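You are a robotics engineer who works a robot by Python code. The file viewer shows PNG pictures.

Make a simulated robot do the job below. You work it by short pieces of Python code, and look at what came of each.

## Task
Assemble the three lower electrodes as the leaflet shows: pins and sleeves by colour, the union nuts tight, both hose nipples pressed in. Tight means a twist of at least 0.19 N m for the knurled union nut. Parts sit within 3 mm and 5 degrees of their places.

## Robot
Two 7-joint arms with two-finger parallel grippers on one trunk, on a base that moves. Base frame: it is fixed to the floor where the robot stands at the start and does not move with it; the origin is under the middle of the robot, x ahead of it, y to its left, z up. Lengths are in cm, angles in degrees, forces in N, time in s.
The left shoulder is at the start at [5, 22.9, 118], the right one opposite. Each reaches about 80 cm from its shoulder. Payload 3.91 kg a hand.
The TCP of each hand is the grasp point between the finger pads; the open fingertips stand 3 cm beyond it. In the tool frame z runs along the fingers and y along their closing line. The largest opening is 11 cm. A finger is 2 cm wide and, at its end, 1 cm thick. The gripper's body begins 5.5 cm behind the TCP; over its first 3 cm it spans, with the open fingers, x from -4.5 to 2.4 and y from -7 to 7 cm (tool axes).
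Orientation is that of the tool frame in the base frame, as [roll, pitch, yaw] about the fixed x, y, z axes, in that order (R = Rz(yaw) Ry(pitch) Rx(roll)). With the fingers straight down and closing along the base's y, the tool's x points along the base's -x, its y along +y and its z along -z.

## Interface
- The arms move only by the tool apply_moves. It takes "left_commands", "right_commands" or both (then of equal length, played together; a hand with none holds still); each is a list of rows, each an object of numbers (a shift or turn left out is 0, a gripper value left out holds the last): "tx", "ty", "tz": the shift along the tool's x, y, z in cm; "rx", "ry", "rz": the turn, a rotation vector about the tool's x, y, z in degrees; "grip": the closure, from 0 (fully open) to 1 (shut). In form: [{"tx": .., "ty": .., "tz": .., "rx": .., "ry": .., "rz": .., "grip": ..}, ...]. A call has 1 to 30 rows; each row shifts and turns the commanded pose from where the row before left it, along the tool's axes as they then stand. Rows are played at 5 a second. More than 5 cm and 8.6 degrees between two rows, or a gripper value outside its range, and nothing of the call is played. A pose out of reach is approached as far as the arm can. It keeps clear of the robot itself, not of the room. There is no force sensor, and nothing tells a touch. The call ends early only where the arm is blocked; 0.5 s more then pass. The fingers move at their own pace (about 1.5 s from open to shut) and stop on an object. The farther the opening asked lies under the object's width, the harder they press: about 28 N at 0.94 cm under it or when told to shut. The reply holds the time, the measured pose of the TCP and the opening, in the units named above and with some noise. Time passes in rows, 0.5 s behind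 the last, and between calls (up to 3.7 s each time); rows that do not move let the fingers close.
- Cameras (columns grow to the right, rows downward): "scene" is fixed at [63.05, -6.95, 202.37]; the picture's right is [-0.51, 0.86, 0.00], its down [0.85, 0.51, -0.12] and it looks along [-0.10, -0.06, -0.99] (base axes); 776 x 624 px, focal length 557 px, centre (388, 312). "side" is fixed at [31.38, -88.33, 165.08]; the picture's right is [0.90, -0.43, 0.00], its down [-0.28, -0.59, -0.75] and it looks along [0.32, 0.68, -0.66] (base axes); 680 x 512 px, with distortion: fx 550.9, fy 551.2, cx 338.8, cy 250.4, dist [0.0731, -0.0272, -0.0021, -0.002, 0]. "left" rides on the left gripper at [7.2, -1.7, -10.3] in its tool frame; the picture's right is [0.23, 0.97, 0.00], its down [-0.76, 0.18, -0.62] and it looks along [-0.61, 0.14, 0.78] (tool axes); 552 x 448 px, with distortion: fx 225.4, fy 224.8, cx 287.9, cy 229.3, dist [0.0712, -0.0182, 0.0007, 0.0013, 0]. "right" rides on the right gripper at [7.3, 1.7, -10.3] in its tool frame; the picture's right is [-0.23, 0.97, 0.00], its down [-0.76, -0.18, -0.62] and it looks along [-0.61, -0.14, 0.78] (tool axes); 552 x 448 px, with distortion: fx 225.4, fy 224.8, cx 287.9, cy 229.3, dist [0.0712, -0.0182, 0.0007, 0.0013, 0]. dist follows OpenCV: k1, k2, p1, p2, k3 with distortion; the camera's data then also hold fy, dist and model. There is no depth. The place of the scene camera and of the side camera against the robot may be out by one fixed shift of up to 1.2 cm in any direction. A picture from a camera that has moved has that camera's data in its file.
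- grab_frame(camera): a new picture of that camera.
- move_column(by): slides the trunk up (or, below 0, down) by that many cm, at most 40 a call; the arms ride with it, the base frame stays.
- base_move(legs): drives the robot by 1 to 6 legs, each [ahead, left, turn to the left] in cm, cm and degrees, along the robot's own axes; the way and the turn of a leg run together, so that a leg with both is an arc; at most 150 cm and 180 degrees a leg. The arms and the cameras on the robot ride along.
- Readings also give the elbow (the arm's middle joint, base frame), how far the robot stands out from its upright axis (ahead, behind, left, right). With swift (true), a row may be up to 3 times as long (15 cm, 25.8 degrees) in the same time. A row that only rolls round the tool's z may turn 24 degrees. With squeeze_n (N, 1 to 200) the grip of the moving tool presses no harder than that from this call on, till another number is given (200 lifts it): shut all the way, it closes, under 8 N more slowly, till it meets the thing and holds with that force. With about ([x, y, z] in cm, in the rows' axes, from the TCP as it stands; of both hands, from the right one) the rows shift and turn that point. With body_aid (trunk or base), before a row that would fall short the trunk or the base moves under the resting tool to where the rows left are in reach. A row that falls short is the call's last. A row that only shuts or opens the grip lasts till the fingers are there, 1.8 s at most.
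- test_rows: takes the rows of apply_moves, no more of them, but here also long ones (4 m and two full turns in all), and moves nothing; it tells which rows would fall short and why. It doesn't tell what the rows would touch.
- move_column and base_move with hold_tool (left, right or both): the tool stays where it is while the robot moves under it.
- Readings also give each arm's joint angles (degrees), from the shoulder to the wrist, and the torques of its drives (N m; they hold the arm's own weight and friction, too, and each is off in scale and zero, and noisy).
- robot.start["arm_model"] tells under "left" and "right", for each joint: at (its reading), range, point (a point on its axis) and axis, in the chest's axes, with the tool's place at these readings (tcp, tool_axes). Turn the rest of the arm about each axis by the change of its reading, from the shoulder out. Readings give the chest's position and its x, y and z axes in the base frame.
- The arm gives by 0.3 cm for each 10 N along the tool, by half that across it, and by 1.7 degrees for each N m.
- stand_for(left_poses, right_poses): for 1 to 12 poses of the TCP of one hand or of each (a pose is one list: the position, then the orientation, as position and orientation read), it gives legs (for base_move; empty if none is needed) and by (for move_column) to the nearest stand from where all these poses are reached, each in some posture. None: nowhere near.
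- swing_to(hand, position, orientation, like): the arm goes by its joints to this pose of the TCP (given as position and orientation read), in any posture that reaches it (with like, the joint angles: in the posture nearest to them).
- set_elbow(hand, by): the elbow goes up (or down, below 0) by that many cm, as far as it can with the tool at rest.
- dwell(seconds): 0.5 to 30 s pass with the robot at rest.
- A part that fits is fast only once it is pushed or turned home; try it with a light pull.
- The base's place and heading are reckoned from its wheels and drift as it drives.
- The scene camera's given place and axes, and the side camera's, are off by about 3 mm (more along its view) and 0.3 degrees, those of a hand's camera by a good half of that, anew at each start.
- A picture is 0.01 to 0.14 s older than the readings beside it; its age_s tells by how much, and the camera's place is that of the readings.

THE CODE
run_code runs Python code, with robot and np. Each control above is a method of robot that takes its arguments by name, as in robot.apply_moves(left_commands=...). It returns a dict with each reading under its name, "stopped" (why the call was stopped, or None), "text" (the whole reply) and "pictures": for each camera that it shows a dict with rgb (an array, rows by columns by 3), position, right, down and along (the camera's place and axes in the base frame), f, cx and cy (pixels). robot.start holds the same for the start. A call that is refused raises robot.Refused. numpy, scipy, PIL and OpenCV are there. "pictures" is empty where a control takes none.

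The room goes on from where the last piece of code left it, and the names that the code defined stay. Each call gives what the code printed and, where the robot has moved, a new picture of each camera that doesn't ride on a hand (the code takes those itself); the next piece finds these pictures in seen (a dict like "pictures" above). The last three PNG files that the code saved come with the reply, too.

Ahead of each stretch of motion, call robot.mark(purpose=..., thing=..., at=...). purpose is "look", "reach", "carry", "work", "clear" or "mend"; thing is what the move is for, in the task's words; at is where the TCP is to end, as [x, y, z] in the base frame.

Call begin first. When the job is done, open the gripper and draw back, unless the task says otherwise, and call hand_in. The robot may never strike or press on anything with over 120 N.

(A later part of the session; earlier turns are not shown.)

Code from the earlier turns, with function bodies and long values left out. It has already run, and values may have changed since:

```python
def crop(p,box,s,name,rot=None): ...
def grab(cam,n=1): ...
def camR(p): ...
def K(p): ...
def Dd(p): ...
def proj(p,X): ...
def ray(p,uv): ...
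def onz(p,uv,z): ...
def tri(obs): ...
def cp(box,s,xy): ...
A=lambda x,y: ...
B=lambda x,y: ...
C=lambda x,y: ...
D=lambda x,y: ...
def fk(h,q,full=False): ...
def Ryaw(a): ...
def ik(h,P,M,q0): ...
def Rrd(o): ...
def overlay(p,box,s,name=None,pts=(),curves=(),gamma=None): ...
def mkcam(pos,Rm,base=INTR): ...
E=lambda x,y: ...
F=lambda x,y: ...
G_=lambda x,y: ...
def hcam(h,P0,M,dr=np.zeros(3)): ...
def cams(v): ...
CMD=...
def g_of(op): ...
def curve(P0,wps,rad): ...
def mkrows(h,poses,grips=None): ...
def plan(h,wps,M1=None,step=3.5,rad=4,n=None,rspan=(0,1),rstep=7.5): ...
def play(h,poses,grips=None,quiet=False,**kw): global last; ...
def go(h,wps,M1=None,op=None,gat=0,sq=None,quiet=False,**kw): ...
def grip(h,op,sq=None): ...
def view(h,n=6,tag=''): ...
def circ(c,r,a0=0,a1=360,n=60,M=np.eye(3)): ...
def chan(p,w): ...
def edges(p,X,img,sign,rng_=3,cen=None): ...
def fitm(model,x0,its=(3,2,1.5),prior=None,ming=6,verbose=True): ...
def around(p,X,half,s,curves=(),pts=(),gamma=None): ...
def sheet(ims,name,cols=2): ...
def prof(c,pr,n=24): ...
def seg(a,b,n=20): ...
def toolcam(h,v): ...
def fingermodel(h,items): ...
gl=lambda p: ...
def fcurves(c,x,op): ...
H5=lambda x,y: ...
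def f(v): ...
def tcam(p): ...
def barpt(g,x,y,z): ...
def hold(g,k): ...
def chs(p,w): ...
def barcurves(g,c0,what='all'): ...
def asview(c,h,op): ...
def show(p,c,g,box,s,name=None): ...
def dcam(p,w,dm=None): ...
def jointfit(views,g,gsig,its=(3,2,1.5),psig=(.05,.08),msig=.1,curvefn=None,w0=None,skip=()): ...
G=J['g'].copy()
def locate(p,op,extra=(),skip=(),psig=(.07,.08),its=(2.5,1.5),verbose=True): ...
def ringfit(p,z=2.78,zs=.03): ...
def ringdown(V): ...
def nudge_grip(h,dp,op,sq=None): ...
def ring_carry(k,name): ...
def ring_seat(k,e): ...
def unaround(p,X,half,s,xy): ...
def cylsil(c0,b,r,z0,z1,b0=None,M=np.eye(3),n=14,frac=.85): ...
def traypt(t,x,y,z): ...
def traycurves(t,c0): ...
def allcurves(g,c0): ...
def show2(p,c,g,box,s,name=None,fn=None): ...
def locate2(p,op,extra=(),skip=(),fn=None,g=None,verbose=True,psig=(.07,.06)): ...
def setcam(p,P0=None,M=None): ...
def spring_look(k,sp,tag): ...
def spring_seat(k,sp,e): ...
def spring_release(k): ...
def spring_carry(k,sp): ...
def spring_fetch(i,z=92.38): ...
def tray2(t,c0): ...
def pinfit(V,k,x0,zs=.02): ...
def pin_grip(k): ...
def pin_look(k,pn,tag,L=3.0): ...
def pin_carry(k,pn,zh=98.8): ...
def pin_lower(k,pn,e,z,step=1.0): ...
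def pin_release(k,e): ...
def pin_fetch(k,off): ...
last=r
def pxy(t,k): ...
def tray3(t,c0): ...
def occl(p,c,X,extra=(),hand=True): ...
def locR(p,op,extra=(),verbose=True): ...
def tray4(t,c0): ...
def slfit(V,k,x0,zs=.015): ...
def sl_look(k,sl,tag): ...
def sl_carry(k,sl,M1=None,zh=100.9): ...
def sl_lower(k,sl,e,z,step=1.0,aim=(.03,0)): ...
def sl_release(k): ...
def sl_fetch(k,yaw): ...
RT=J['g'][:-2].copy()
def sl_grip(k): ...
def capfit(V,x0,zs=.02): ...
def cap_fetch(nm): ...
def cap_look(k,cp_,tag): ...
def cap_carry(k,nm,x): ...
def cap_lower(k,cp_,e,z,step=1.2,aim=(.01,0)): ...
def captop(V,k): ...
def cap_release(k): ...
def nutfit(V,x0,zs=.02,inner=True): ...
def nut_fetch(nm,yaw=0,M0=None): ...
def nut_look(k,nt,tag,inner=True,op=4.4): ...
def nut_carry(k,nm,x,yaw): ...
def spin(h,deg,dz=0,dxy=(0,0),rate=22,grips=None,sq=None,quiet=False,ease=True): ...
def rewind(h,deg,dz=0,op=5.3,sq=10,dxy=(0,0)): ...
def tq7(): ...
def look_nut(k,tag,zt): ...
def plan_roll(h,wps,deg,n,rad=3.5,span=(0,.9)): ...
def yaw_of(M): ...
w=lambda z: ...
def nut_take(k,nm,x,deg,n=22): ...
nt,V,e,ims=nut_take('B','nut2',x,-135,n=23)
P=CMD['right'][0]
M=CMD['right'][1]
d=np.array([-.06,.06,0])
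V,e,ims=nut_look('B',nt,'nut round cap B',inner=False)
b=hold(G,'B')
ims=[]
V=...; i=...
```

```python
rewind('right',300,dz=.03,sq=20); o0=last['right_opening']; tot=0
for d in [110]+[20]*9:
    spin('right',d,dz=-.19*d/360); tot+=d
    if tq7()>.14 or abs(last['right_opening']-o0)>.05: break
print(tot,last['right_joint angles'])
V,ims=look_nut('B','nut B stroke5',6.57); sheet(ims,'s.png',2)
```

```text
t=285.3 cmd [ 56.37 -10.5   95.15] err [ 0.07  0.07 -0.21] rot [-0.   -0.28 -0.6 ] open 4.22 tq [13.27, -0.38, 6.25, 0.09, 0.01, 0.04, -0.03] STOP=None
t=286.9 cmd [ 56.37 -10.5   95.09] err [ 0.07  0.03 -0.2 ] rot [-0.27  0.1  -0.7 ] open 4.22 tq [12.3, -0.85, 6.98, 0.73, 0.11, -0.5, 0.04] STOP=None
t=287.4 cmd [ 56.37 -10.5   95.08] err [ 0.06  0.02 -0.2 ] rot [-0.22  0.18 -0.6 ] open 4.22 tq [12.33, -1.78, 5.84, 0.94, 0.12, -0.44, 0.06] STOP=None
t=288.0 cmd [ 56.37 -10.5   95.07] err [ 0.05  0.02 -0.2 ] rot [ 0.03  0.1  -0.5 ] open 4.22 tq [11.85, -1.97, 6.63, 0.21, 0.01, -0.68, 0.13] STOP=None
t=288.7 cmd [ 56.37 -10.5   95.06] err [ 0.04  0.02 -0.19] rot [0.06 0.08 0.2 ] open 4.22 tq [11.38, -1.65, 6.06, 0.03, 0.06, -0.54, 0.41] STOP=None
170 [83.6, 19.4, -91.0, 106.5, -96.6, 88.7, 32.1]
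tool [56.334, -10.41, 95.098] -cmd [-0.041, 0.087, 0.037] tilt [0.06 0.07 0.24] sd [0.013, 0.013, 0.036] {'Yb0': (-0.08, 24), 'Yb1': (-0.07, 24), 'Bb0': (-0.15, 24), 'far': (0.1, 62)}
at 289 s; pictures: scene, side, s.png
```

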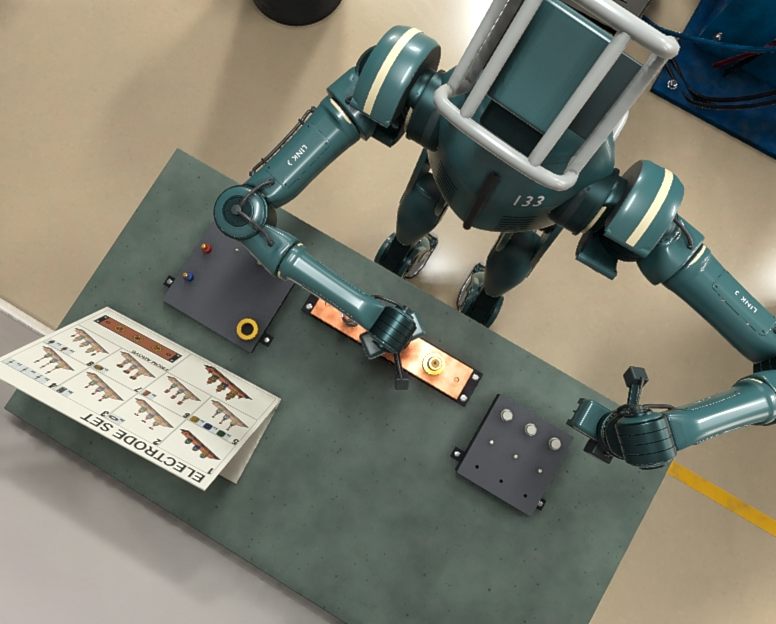

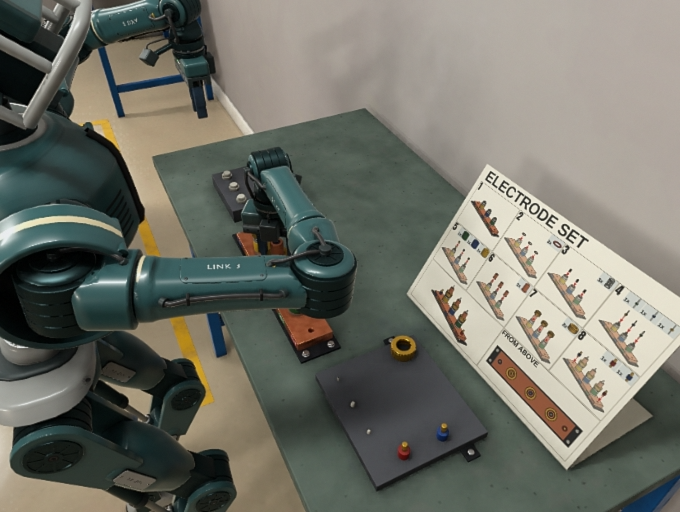

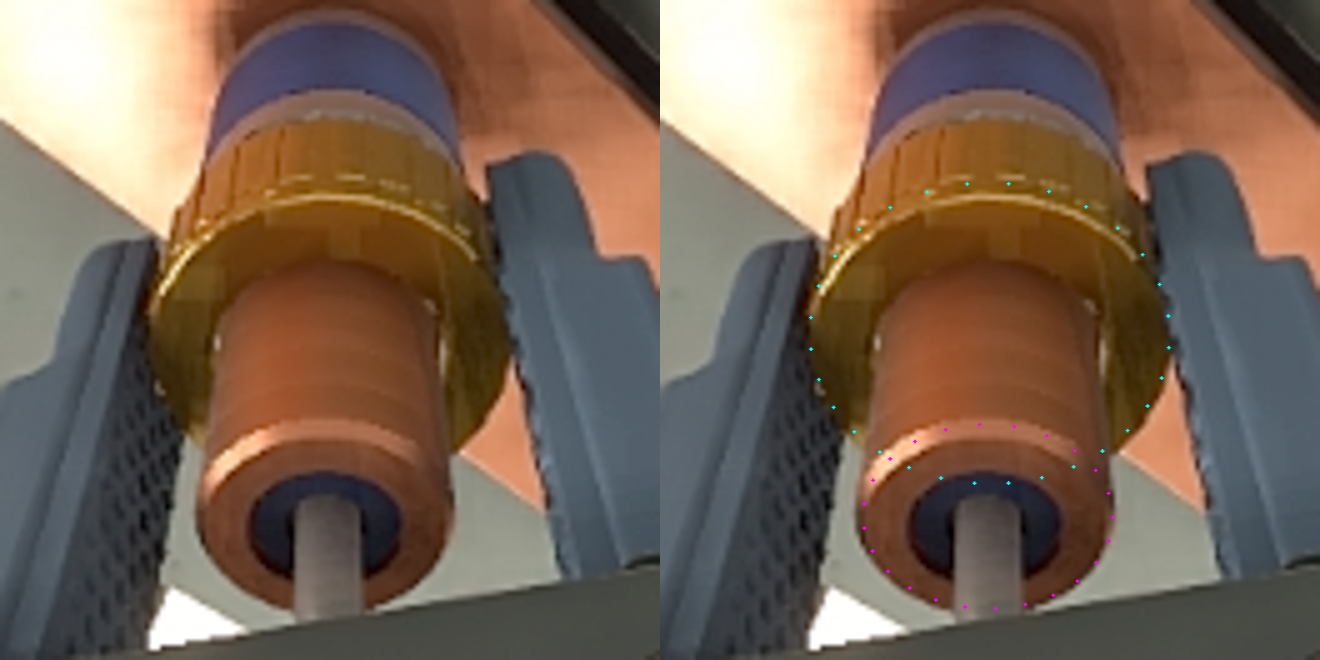

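```python
P,M=CMD['right']; b=hold(G,'B'); print(yaw_of(M))
robot.mark(purpose='clear',thing='union nut on the blue holder',at=[b[0],b[1],105])
grip('right',5.5)
nm='nut3'; t=pxy(RT,nm)+[.12,-.06]; robot.mark(purpose='reach',thing='union nut',at=[*t,89.8])
ps=plan_roll('right',[[P[0],P[1],105.5],[62,-23,104.5],[*t,98],[*t,89.8]],-120,21,span=(0,.8))
print(np.round([p for p,_ in ps],1).tolist())
play('right',ps); print(last['right_joint angles'],yaw_of(CMD['right'][1]))
V=locR(view('right',6,'nut down '+nm),5.5); top=np.r_[pxy(RT,nm),RT[0]+RT[9]]; e=V['M'].T@(top-V['P']); print('nut in tool',e)
x=nutfit(V,e)
w=lambda z:V['P']+V['M']@(x[:3]+[0,0,z])
sheet([around(V,top,70,5,[circ(w(0),x[4],n=24),circ(w(0),x[3],n=30)])],'s.png',1)
```

```text
-125.00000000000001
t=289.2 cmd [ 56.37 -10.5   95.06] err [-0.11  0.12 -0.24] rot [-0.02  0.14 -0.5 ] open 5.52 tq [12.92, -0.7, 6.52, 0.51, -0.05, 0.05, 0.02] STOP=None
[[56.4, -10.5, 95.3], [56.4, -10.5, 96.2], [56.4, -10.5, 97.6], [56.4, -10.5, 99.7], [56.4, -10.5, 102.2], [56.9, -11.6, 104.8], [58.1, -14.3, 105.2], [59.3, -17.0, 105.0], [60.6, -19.8, 104.8], [61.8, -22.5, 104.3], [63.1, -25.1, 103.5], [64.5, -27.5, 102.4], [65.8, -30.0, 101.3], [67.1, -32.4, 100.2], [68.5, -34.9, 99.0], [69.5, -36.7, 96.9], [69.7, -37.1, 94.4], [69.7, -37.1, 92.4], [69.7, -37.1, 90.9], [69.7, -37.1, 90.1], [69.7, -37.1, 89.8]]
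t=293.6 cmd [ 69.7  -37.13  89.8 ] err [-0.25  0.04 -0.31] rot [-0.31 -0.07 -0.5 ] open 5.52 tq [12.76, 0.75, 5.99, -0.21, -0.22, -0.22, -0.06] STOP=None
[78.2, 48.4, -89.2, 85.8, -97.4, 81.7, -136.4] -5.000000000000009
tool [69.58, -37.167, 89.684] -cmd [-0.125, -0.035, -0.116] tilt [-0.23 -0.05 -0.37] sd [0.027, 0.02, 0.033] {'nut3t': -0.12, 'nut3i': 0.07, 'nipBs': 0.2, 'edy': -0.07}
nut in tool [0.01 0.1  1.05]
fit [-0.124, 0.131, 1.046, 2.274, 1.241] sd [0.018, 0.01, 0.02, 0.014, 0.009] rms px 0.57 used [20, 23]
at 294 s; pictures: scene, side, s.png
```

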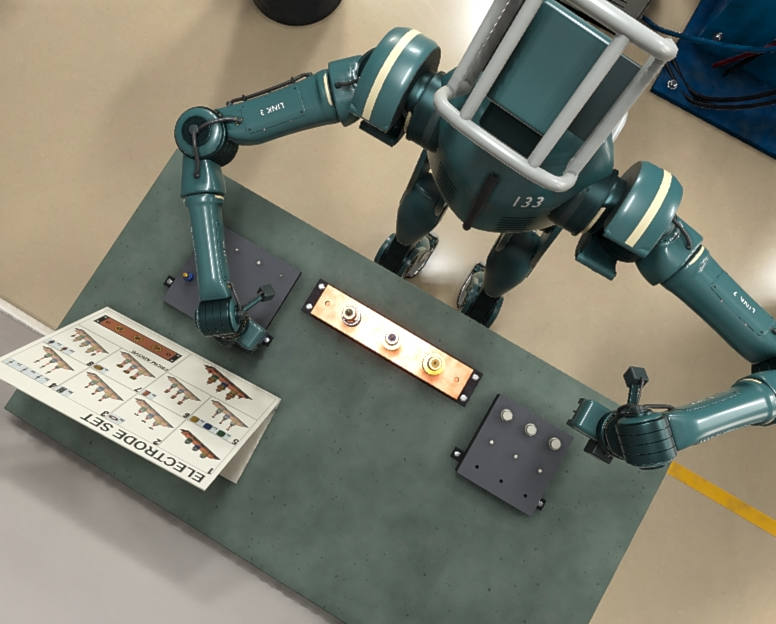

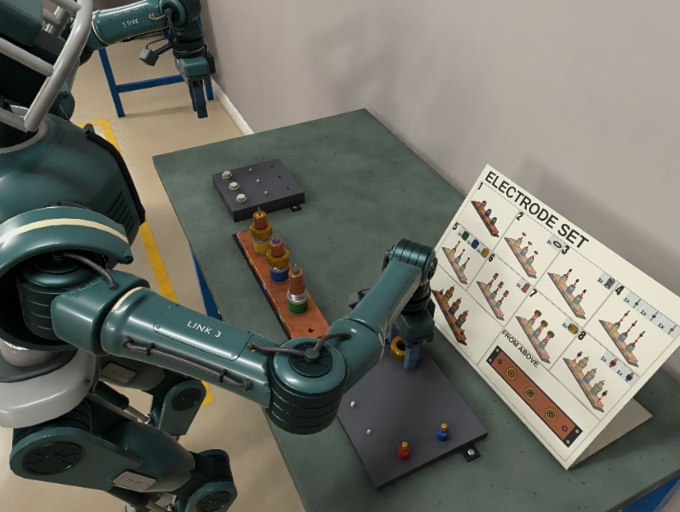

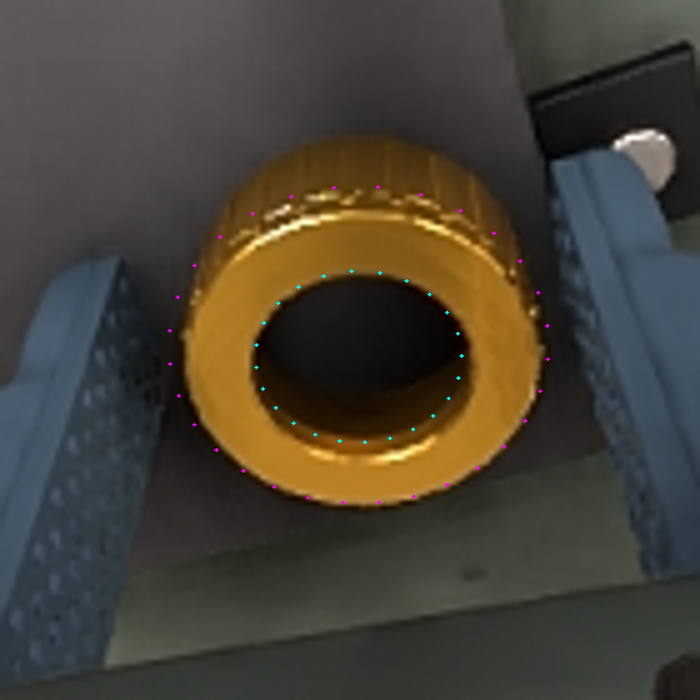

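```python
x=nutfit(V,np.array([-.25,.15,1.07])); x=nutfit(V,x)
sheet([around(V,top,70,5,[circ(w(0),x[4],n=24),circ(w(0),x[3],n=30)])],'s.png',1)
```

```text
fit [-0.285, 0.138, 1.07, 2.151, 1.338] sd [0.015, 0.006, 0.02, 0.009, 0.005] rms px 0.33 used [20, 36]
fit [-0.284, 0.138, 1.069, 2.151, 1.338] sd [0.015, 0.006, 0.02, 0.009, 0.005] rms px 0.33 used [20, 36]
at 294 s; pictures: s.png
```

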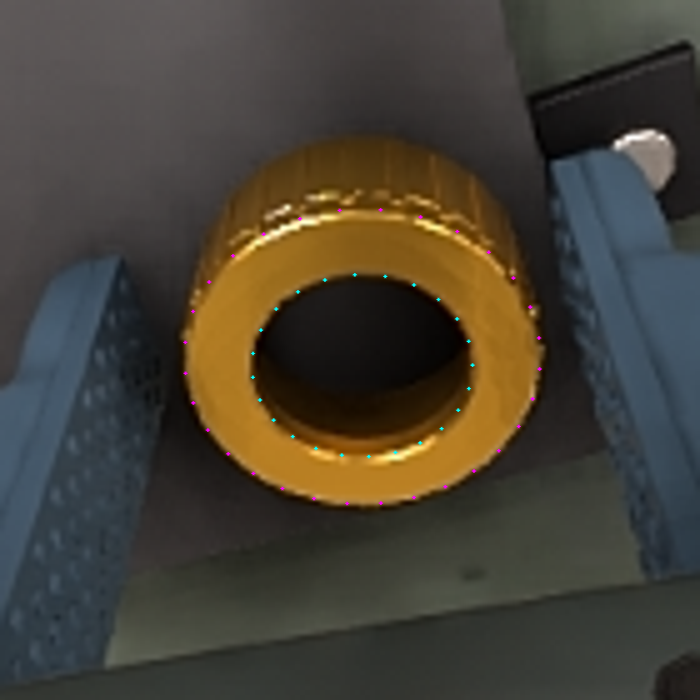

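```python
x[0]=-.27; x[2]=1.09
nt,V,e,ims=nut_take('G','nut3',x,-45,n=17); sheet(ims,'s.png',2)
```

```text
t=295.0 cmd [ 69.99 -37.02  89.8 ] err [-0.25 -0.04 -0.28] rot [ 0.01  0.1  -0.3 ] open 4.28 tq [12.69, 0.93, 5.51, 0.56, -0.02, -0.12, -0.03] STOP=None
fit [0.012, -0.004, 1.089, 2.154, 1.342] sd [0.015, 0.006, 0.02, 0.009, 0.005] rms px 0.26 used [20, 33]
[[70.0, -37.0, 90.1], [70.0, -37.0, 91.0], [70.0, -37.0, 92.6], [69.9, -37.0, 94.7], [69.3, -36.3, 97.1], [67.9, -34.9, 98.8], [66.3, -33.3, 100.0], [64.6, -31.6, 101.2], [63.0, -30.0, 102.4], [61.3, -28.3, 103.6], [59.8, -26.3, 104.4], [58.5, -24.1, 104.8], [57.4, -21.8, 104.7], [56.6, -20.3, 103.5], [56.4, -20.0, 102.0], [56.4, -20.0, 101.1], [56.4, -20.0, 100.8]]
t=298.8 cmd [ 56.45 -20.   100.79] err [-0.12  0.19 -0.24] rot [-0.2   0.09 -0.5 ] open 4.25 tq [12.4, 0.35, 6.02, 0.14, -0.02, -0.01, 0.01] STOP=None
[88.2, 36.9, -84.7, 116.9, -89.3, 94.6, -139.5] 39.99999999999998
tool [56.248, -19.905, 100.653] -cmd [-0.199, 0.094, -0.136] tilt [-0.22  0.08 -0.3 ] sd [0.02, 0.019, 0.026] {'Yb0': (0.17, 17), 'Yb1': (0.15, 17), 'Bb0': (-0.26, 22), 'Bb1': (-0.0, 17), 'Gb0': (-0.47, 24), 'Gb1': (0.27, 19), 'hR': (-0.49, 20), 'hRend': (0.21, 14), 'far': (-0.01, 16)}
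fit [-0.026, -0.002, 1.09, 2.116, 1.374] sd [0.015, 0.007, 0.02, 0.009, 0.006] rms px 0.35 used [20, 36]
nut top rel holder [-0.1   0.05 12.08]
at 299 s; pictures: scene, side, s.png
```

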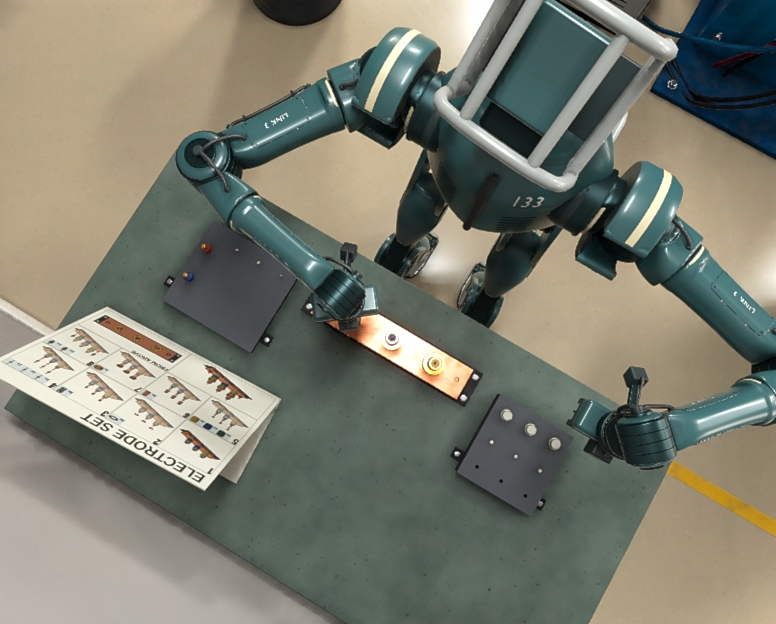

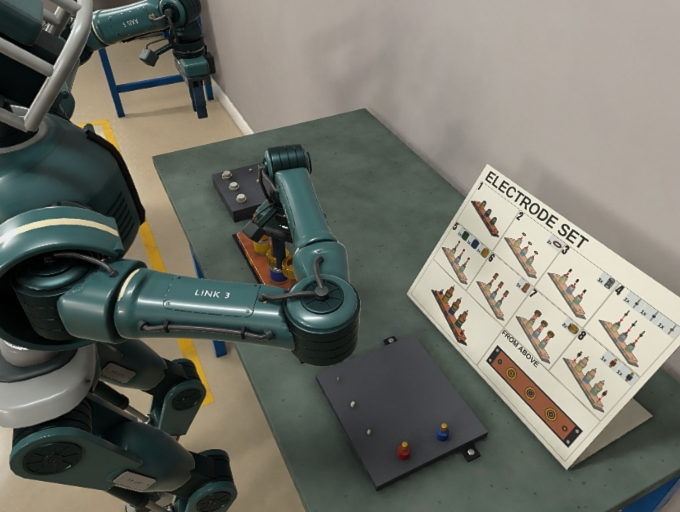

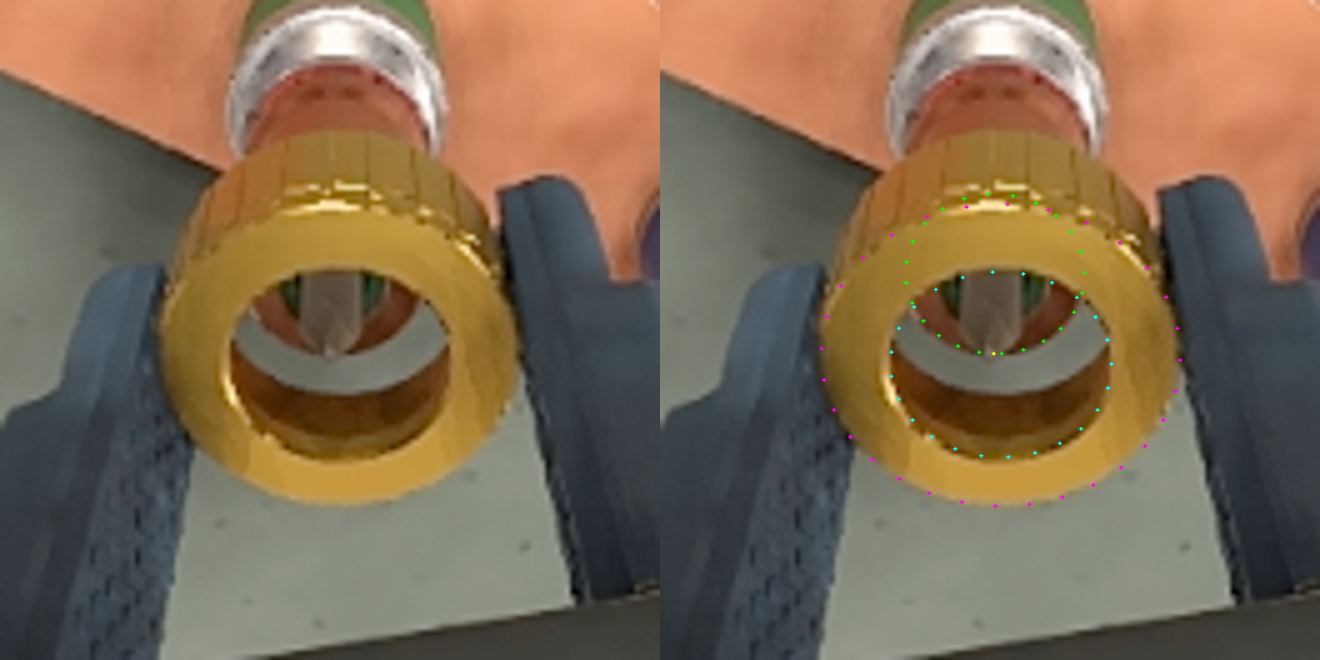

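```python
P=CMD['right'][0]
go('right',[P+[.07,-.04,-1.75]],n=3)
V,e,ims=nut_look('G',nt,'nut lip over cap G'); sheet(ims,'s.png',2)
```

```text
t=299.7 cmd [ 56.52 -20.04  99.04] err [-0.08  0.15 -0.31] rot [-0.2   0.09 -0.5 ] open 4.25 tq [12.54, 0.72, 6.4, 0.22, 0.0, 0.0, -0.03] STOP=None
tool [56.316, -20.009, 98.903] -cmd [-0.202, 0.029, -0.136] tilt [-0.22  0.08 -0.32] sd [0.019, 0.018, 0.025] {'Yb0': (0.12, 17), 'Yb1': (0.09, 14), 'Bb0': (-0.1, 21), 'Bb1': (0.07, 13), 'Gb0': (-0.46, 24), 'Gb1': (0.37, 19), 'hR': (-0.44, 20), 'hRend': (0.22, 14), 'far': (0.01, 15)}
fit [-0.001, -0.002, 1.089, 2.138, 1.369] sd [0.015, 0.007, 0.02, 0.009, 0.006] rms px 0.32 used [20, 36]
nut top rel holder [-0.05 -0.07 10.33]
at 300 s; pictures: scene, side, s.png
```

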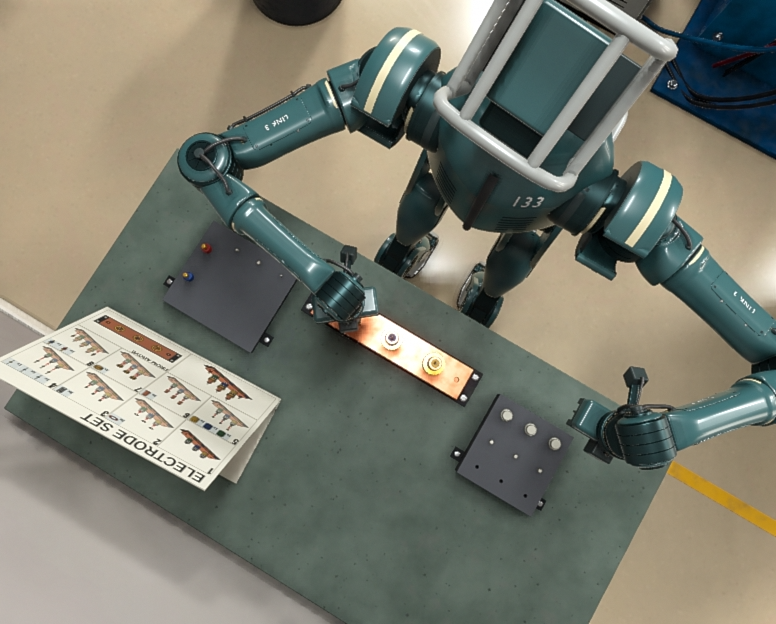

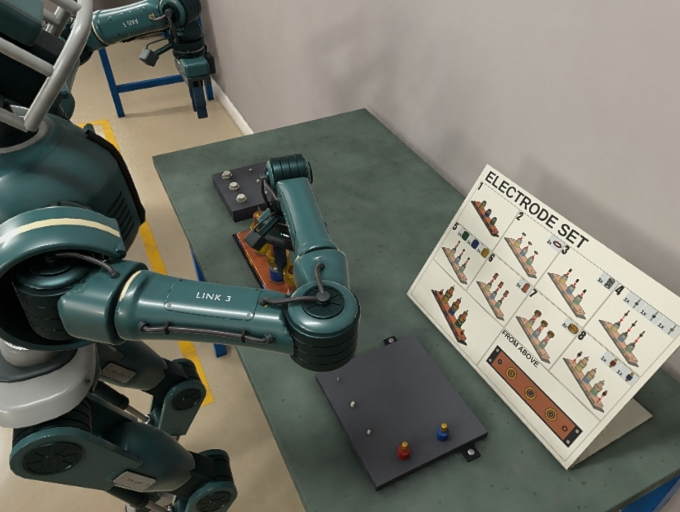

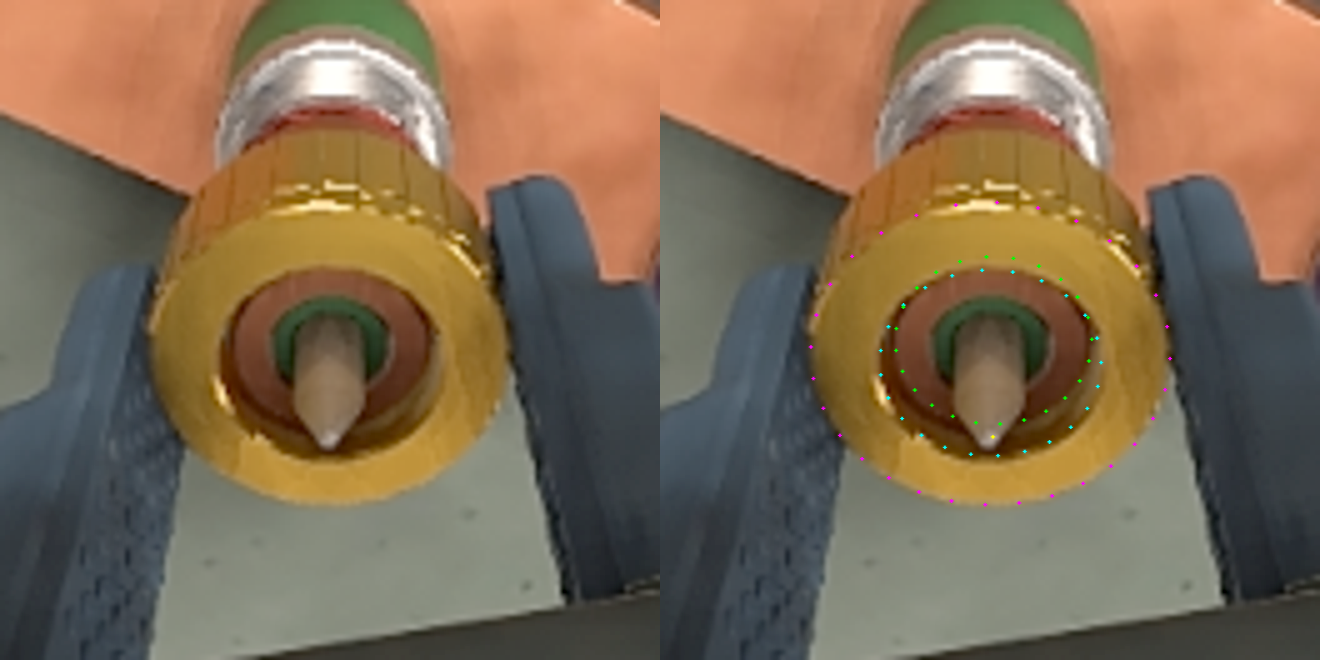

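```python
P=CMD['right'][0]; M=CMD['right'][1]; off0=V['P'][2]-P[2]; t0=last['right_joint torques'][0]
d=np.array([.08,.05,0])
play('right',[(P+d+[0,0,z],M) for z in (-.1,-.35,-.7,-1.0)])
V,e,ims=nut_look('G',nt,'nut round cap G',inner=False)
if V['P'][2]-CMD['right'][0][2]<off0+.12 and last['right_joint torques'][0]>t0-1:
    go('right',[CMD['right'][0]+[0,0,7.29-.22-e[2]]],n=6)
    V,i2=look_nut('G','nut at thread G',7.29); ims+=i2
sheet(ims,'s.png',2)
```

```text
t=300.8 cmd [ 56.6  -19.99  98.04] err [-0.08 -0.08 -0.26] rot [-0.2   0.09 -0.5 ] open 4.25 tq [12.61, -0.41, 6.4, 0.06, -0.02, -0.03, -0.05] STOP=None
tool [56.423, -19.972, 97.929] -cmd [-0.174, 0.016, -0.11] tilt [-0.2   0.07 -0.33] sd [0.018, 0.017, 0.026] {'Yb0': (0.15, 17), 'Bb0': (-0.07, 18), 'Bb1': (0.07, 14), 'Gb0': (-0.46, 24), 'Gb1': (0.41, 19), 'hR': (-0.49, 20), 'hRend': (0.19, 14), 'far': (-0.0, 15)}
fit [0.0, -0.016, 1.09, 2.144, 1.328] sd [0.035, 0.013, 0.02, 0.027, 0.03] rms px 0.09 used [20]
nut top rel holder [ 0.06 -0.04  9.36]
t=302.2 cmd [ 56.6  -19.99  95.75] err [-0.03  0.08 -0.05] rot [-0.2   0.09 -0.5 ] open 4.27 tq [10.42, -0.26, 5.03, -0.07, -0.08, -0.16, -0.09] STOP=None
tool [56.439, -19.944, 95.849] -cmd [-0.158, 0.044, 0.096] tilt [-0.17  0.06 -0.35] sd [0.019, 0.015, 0.029] {'Bb0': (-0.02, 15), 'Bb1': (-0.04, 13), 'Gb0': (-0.52, 23), 'Gb1': (0.48, 19), 'hR': (-0.51, 20), 'hRend': (0.25, 14), 'far': (0.04, 13)}
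at 302 s; pictures: scene, side, s.png
```

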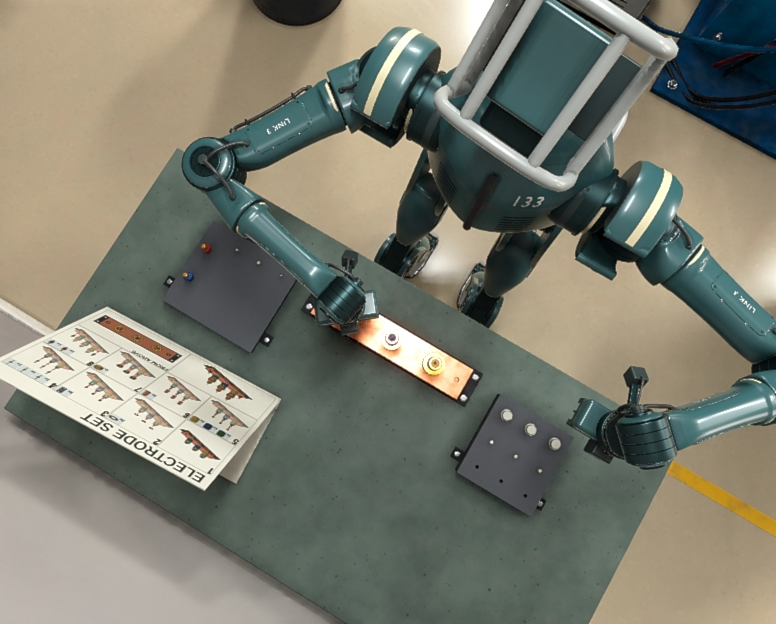

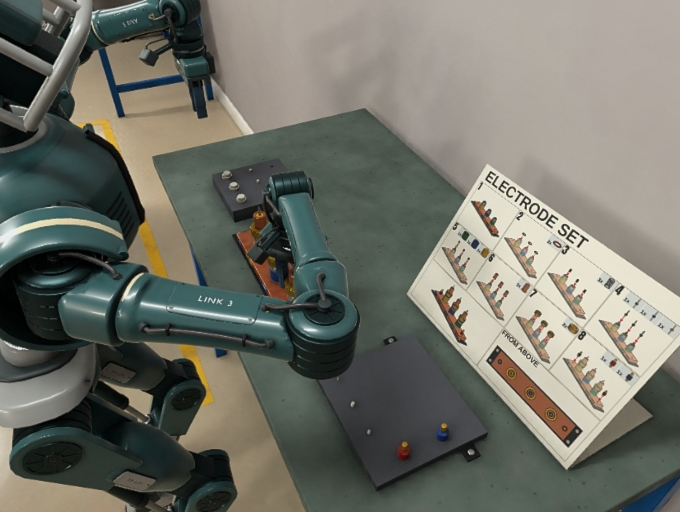

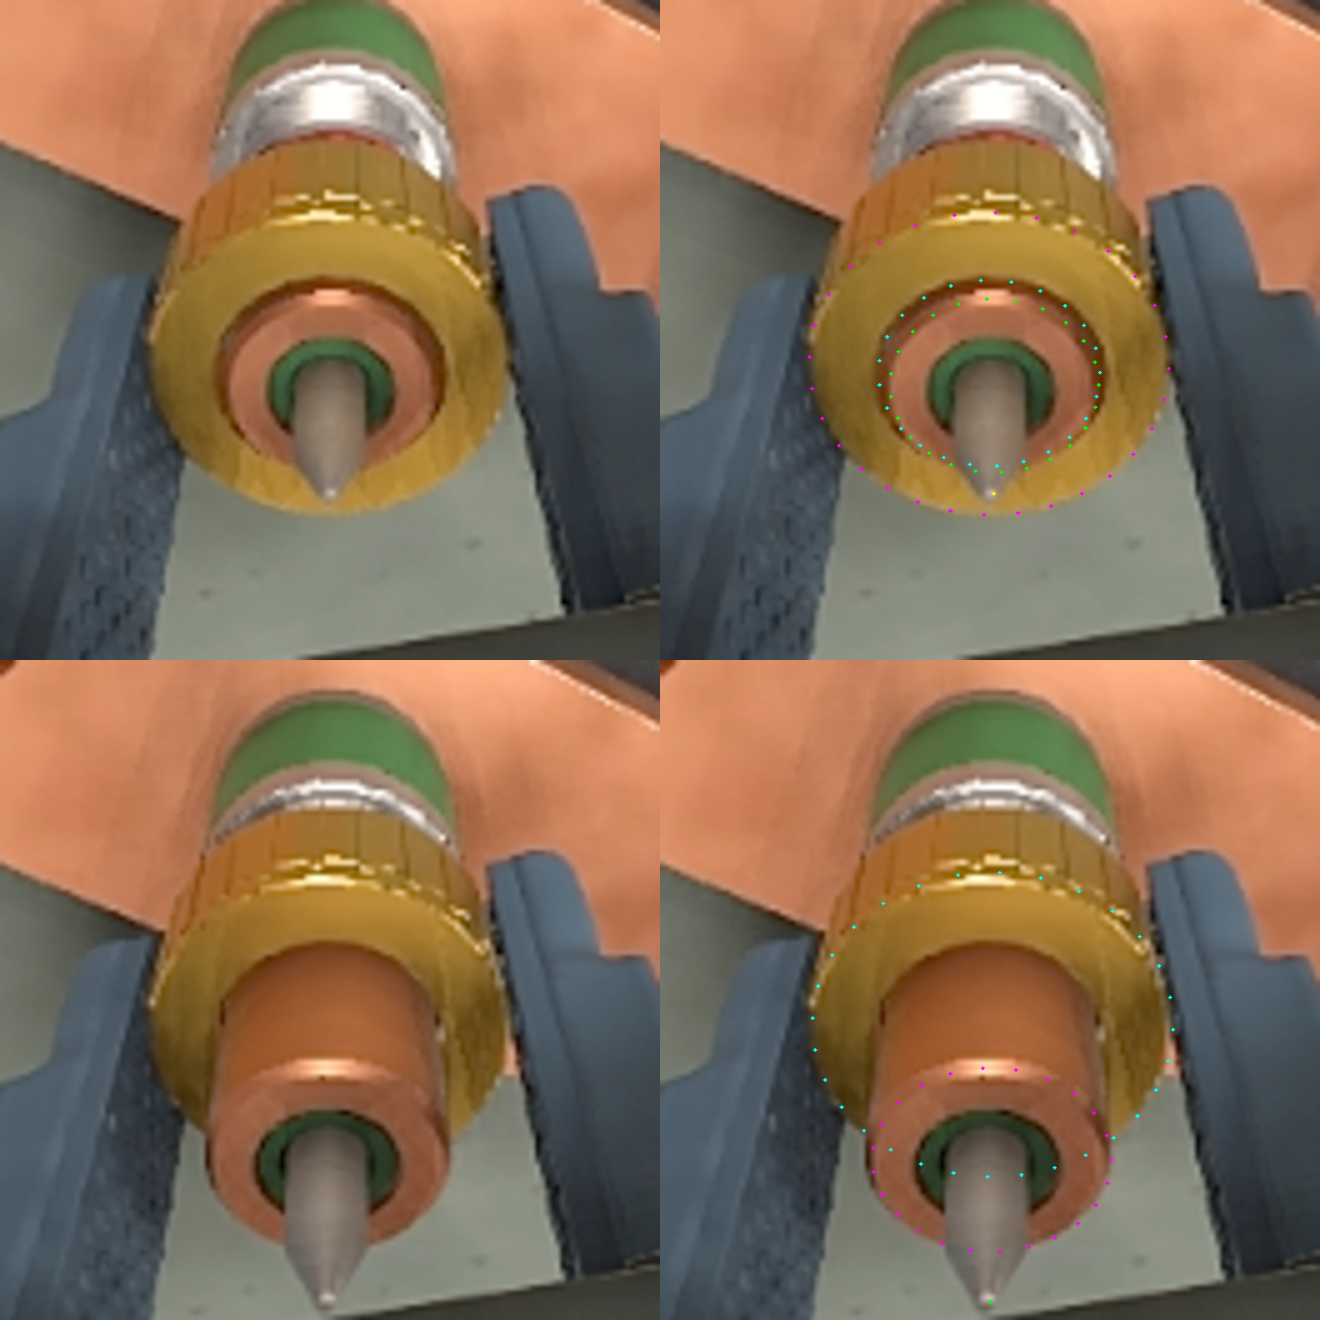

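```python
b=hold(G,'G')
robot.mark(purpose='work',thing='screw the union nut onto the green holder',at=[b[0],b[1],95.0])
spin('right',300,dz=-.08,dxy=(-.04,0)); print(last['right_joint angles'],last["right joints allow a turn about the tool's z of"])
V,ims=look_nut('G','nut G stroke1',7.1); sheet(ims,'s.png',2)
```

```text
t=305.6 cmd [ 56.56 -19.99  95.67] err [-0.08  0.05 -0.09] rot [-0.02  0.1  -0.7 ] open 4.27 tq [10.25, 0.05, 4.79, 0.92, -0.25, -0.09, 0.01] STOP=None
[70.0, 35.6, -74.2, 116.4, -102.9, 100.4, 158.0] [20.0, -330.0]
tool [56.423, -19.977, 95.772] -cmd [-0.134, 0.012, 0.1] tilt [-0.03  0.09 -0.47] sd [0.017, 0.015, 0.043] {'Gb0': (-0.61, 24), 'Gb1': (0.05, 12), 'hR': (-0.49, 16), 'hRend': (0.67, 14), 'far': (-0.01, 24)}
at 306 s; pictures: scene, side, s.png
```

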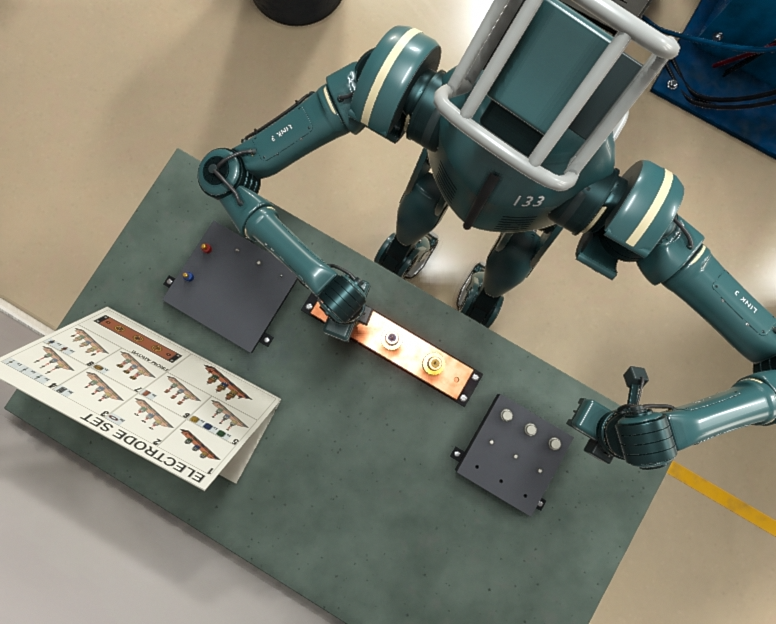

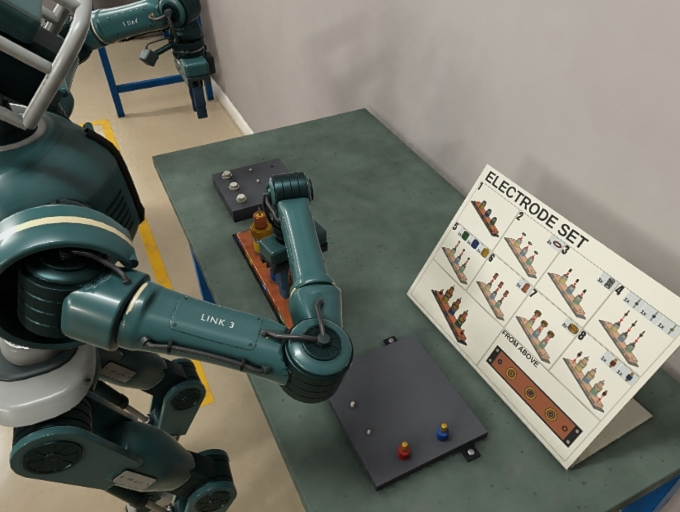

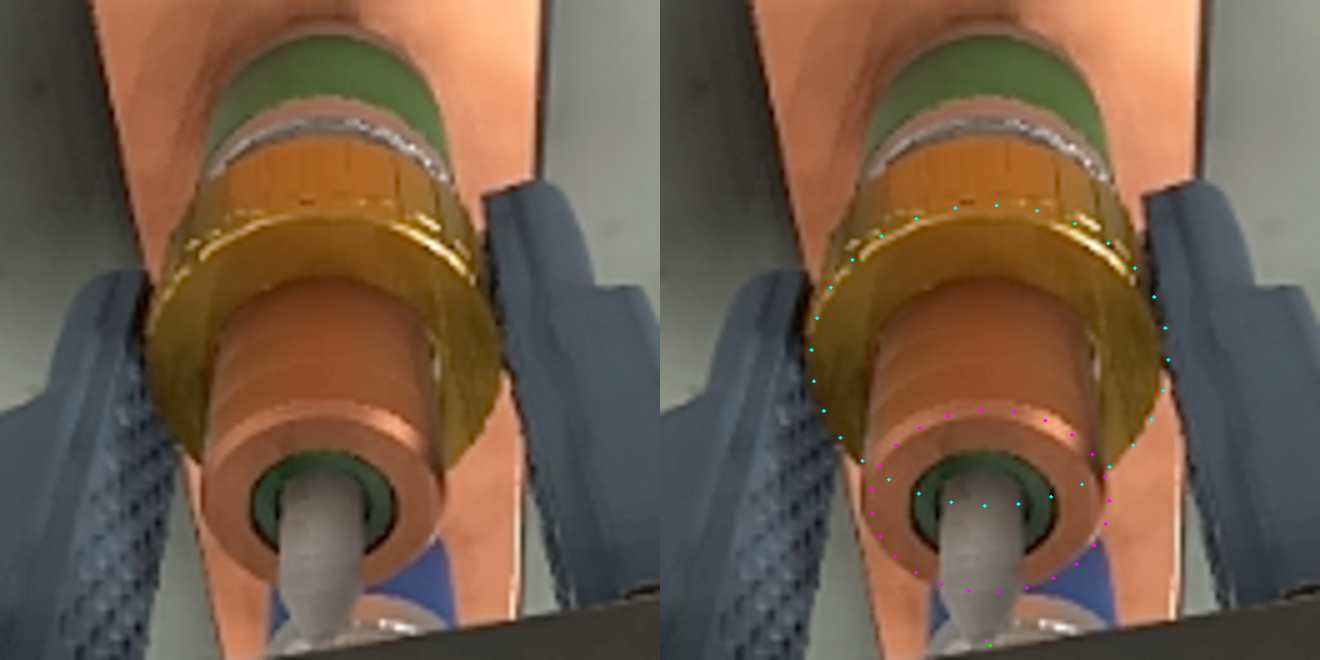

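```python
ims=[]
for i in range(3):
    rewind('right',320,dz=.08 if i==0 else .02); o0=last['right_opening']
    spin('right',320,dz=-.17)
    V,i2=look_nut('G','nut G stroke%d'%(i+2),7.11-.18*(i+1)); ims.append(i2[1])
    if tq7()>.17 or abs(last['right_opening']-o0)>.06: break
print(i,last['right_joint angles'])
sheet(ims,'s.png',3)
```

```text
t=310.5 cmd [ 56.56 -19.99  95.75] err [-0.03  0.09 -0.29] rot [ 0.09 -0.05 -0.5 ] open 4.2 tq [11.93, 0.27, 6.0, 0.24, 0.07, -0.01, -0.06] STOP=None
t=314.1 cmd [ 56.56 -19.99  95.58] err [-0.06 -0.07 -0.25] rot [ 0.2   0.03 -0.4 ] open 4.19 tq [12.23, -0.14, 6.61, 0.44, -0.55, -0.25, 0.05] STOP=None
tool [56.403, -20.018, 95.567] -cmd [-0.154, -0.029, -0.016] tilt [ 0.14  0.05 -0.27] sd [0.017, 0.014, 0.041] {'Gb0': (-0.55, 24), 'Gb1': (0.14, 9), 'hR': (-0.36, 15), 'hRend': (0.32, 14), 'far': (-0.09, 24)}
t=319.3 cmd [ 56.56 -19.99  95.6 ] err [-0.03 -0.05 -0.26] rot [ 0.22 -0.01 -0.5 ] open 4.26 tq [11.9, 0.06, 6.14, 0.66, -0.06, 0.08, 0.05] STOP=None
t=322.9 cmd [ 56.56 -19.99  95.43] err [-0.08  0.05 -0.26] rot [ 0.03 -0.2  -0.5 ] open 4.26 tq [11.98, 0.05, 6.14, 1.22, -0.2, 0.03, -0.02] STOP=None
tool [56.39, -19.991, 95.442] -cmd [-0.167, -0.003, 0.009] tilt [ 0.01 -0.12 -0.35] sd [0.018, 0.015, 0.046] {'Gb0': (-0.54, 24), 'hR': (-0.37, 15), 'hRend': (0.52, 14), 'far': (-0.15, 24)}
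t=327.8 cmd [ 56.56 -19.99  95.45] err [-0.03  0.05 -0.29] rot [ 0.27  0.07 -0.4 ] open 4.25 tq [12.12, 0.21, 5.98, 0.42, -0.02, 0.08, -0.05] STOP=None
t=331.4 cmd [ 56.56 -19.99  95.28] err [-0.14  0.14 -0.27] rot [ 0.1   0.02 -0.3 ] open 4.25 tq [11.03, 0.43, 5.6, 1.06, -0.19, -0.09, 0.02] STOP=None
tool [56.392, -19.985, 95.293] -cmd [-0.166, 0.003, 0.011] tilt [ 0.06  0.04 -0.2 ] sd [0.017, 0.015, 0.045] {'Gb0': (-0.5, 24), 'hR': (-0.41, 15), 'hRend': (0.35, 14), 'far': (-0.06, 24)}
2 [70.2, 35.9, -75.5, 116.3, -103.1, 99.2, 157.7]
at 331 s; pictures: scene, side, s.png
```

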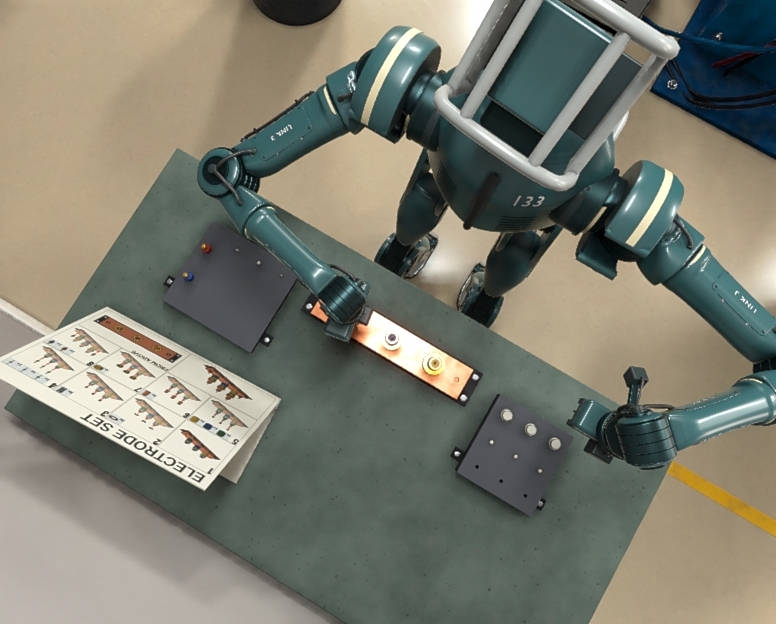

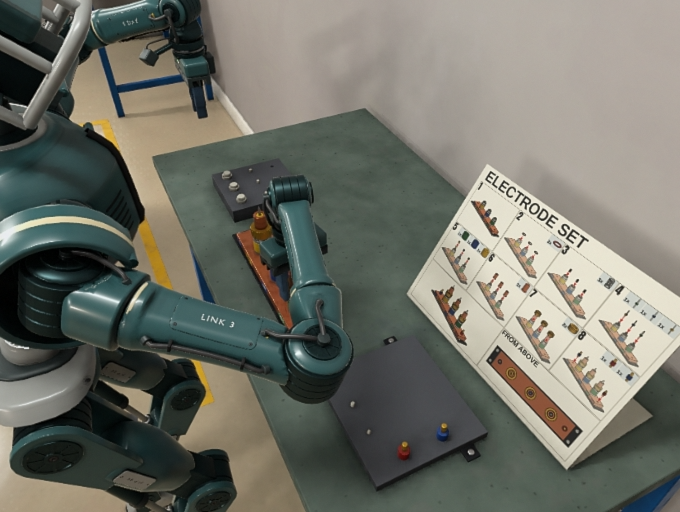

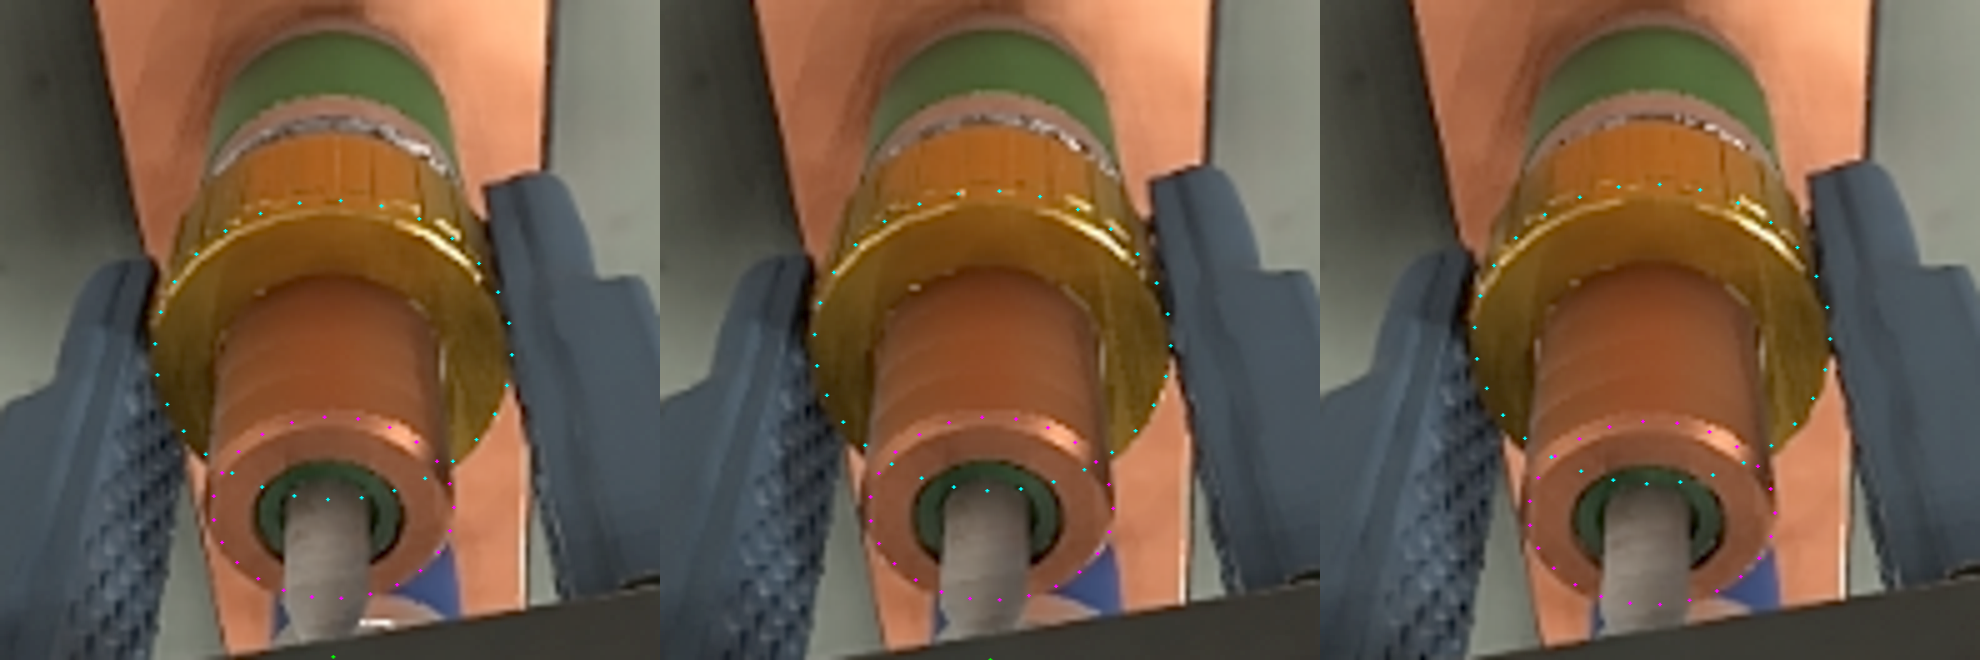

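```python
rewind('right',255,dz=.03,sq=22); o0=last['right_opening']; tot=0
for d in [150,20,15,15,15,15,15]:
    spin('right',d,dz=-.19*d/360); tot+=d
    if tq7()>.28 or abs(last['right_opening']-o0)>.05: break
print(tot,last['right_joint angles'],yaw_of(CMD['right'][1]))
V,ims=look_nut('G','nut G stroke5',6.57); sheet(ims,'s.png',2)
```

```text
t=335.5 cmd [ 56.56 -19.99  95.31] err [-0.11  0.05 -0.33] rot [-0.02 -0.2  -0.5 ] open 4.25 tq [12.73, -0.56, 6.45, -0.06, -0.32, -0.51, -0.11] STOP=None
t=337.5 cmd [ 56.56 -19.99  95.23] err [-0.11  0.1  -0.37] rot [ 0.01  0.22 -0.4 ] open 4.24 tq [12.2, -0.08, 6.38, 0.56, -0.09, 0.07, 0.03] STOP=None
t=338.1 cmd [ 56.56 -19.99  95.22] err [-0.11  0.09 -0.37] rot [-0.02  0.2  -0.2 ] open 4.24 tq [12.17, 0.7, 6.72, 0.38, -0.47, -0.34, 0.29] STOP=None
170 [74.3, 36.6, -80.3, 116.1, -100.9, 95.6, 73.1] -175.00000000000003
tool [56.465, -19.942, 95.118] -cmd [-0.092, 0.047, -0.105] tilt [0.06 0.1  0.01] sd [0.012, 0.015, 0.016] {'Yb0': (-0.04, 24), 'Yb1': (-0.07, 24), 'Bb0': (-0.22, 24), 'Bb1': (0.1, 22), 'Gb0': (-0.47, 23), 'hR': (-0.59, 20), 'hRend': (-0.06, 14), 'far': (0.2, 76)}
at 338 s; pictures: scene, side, s.png
```

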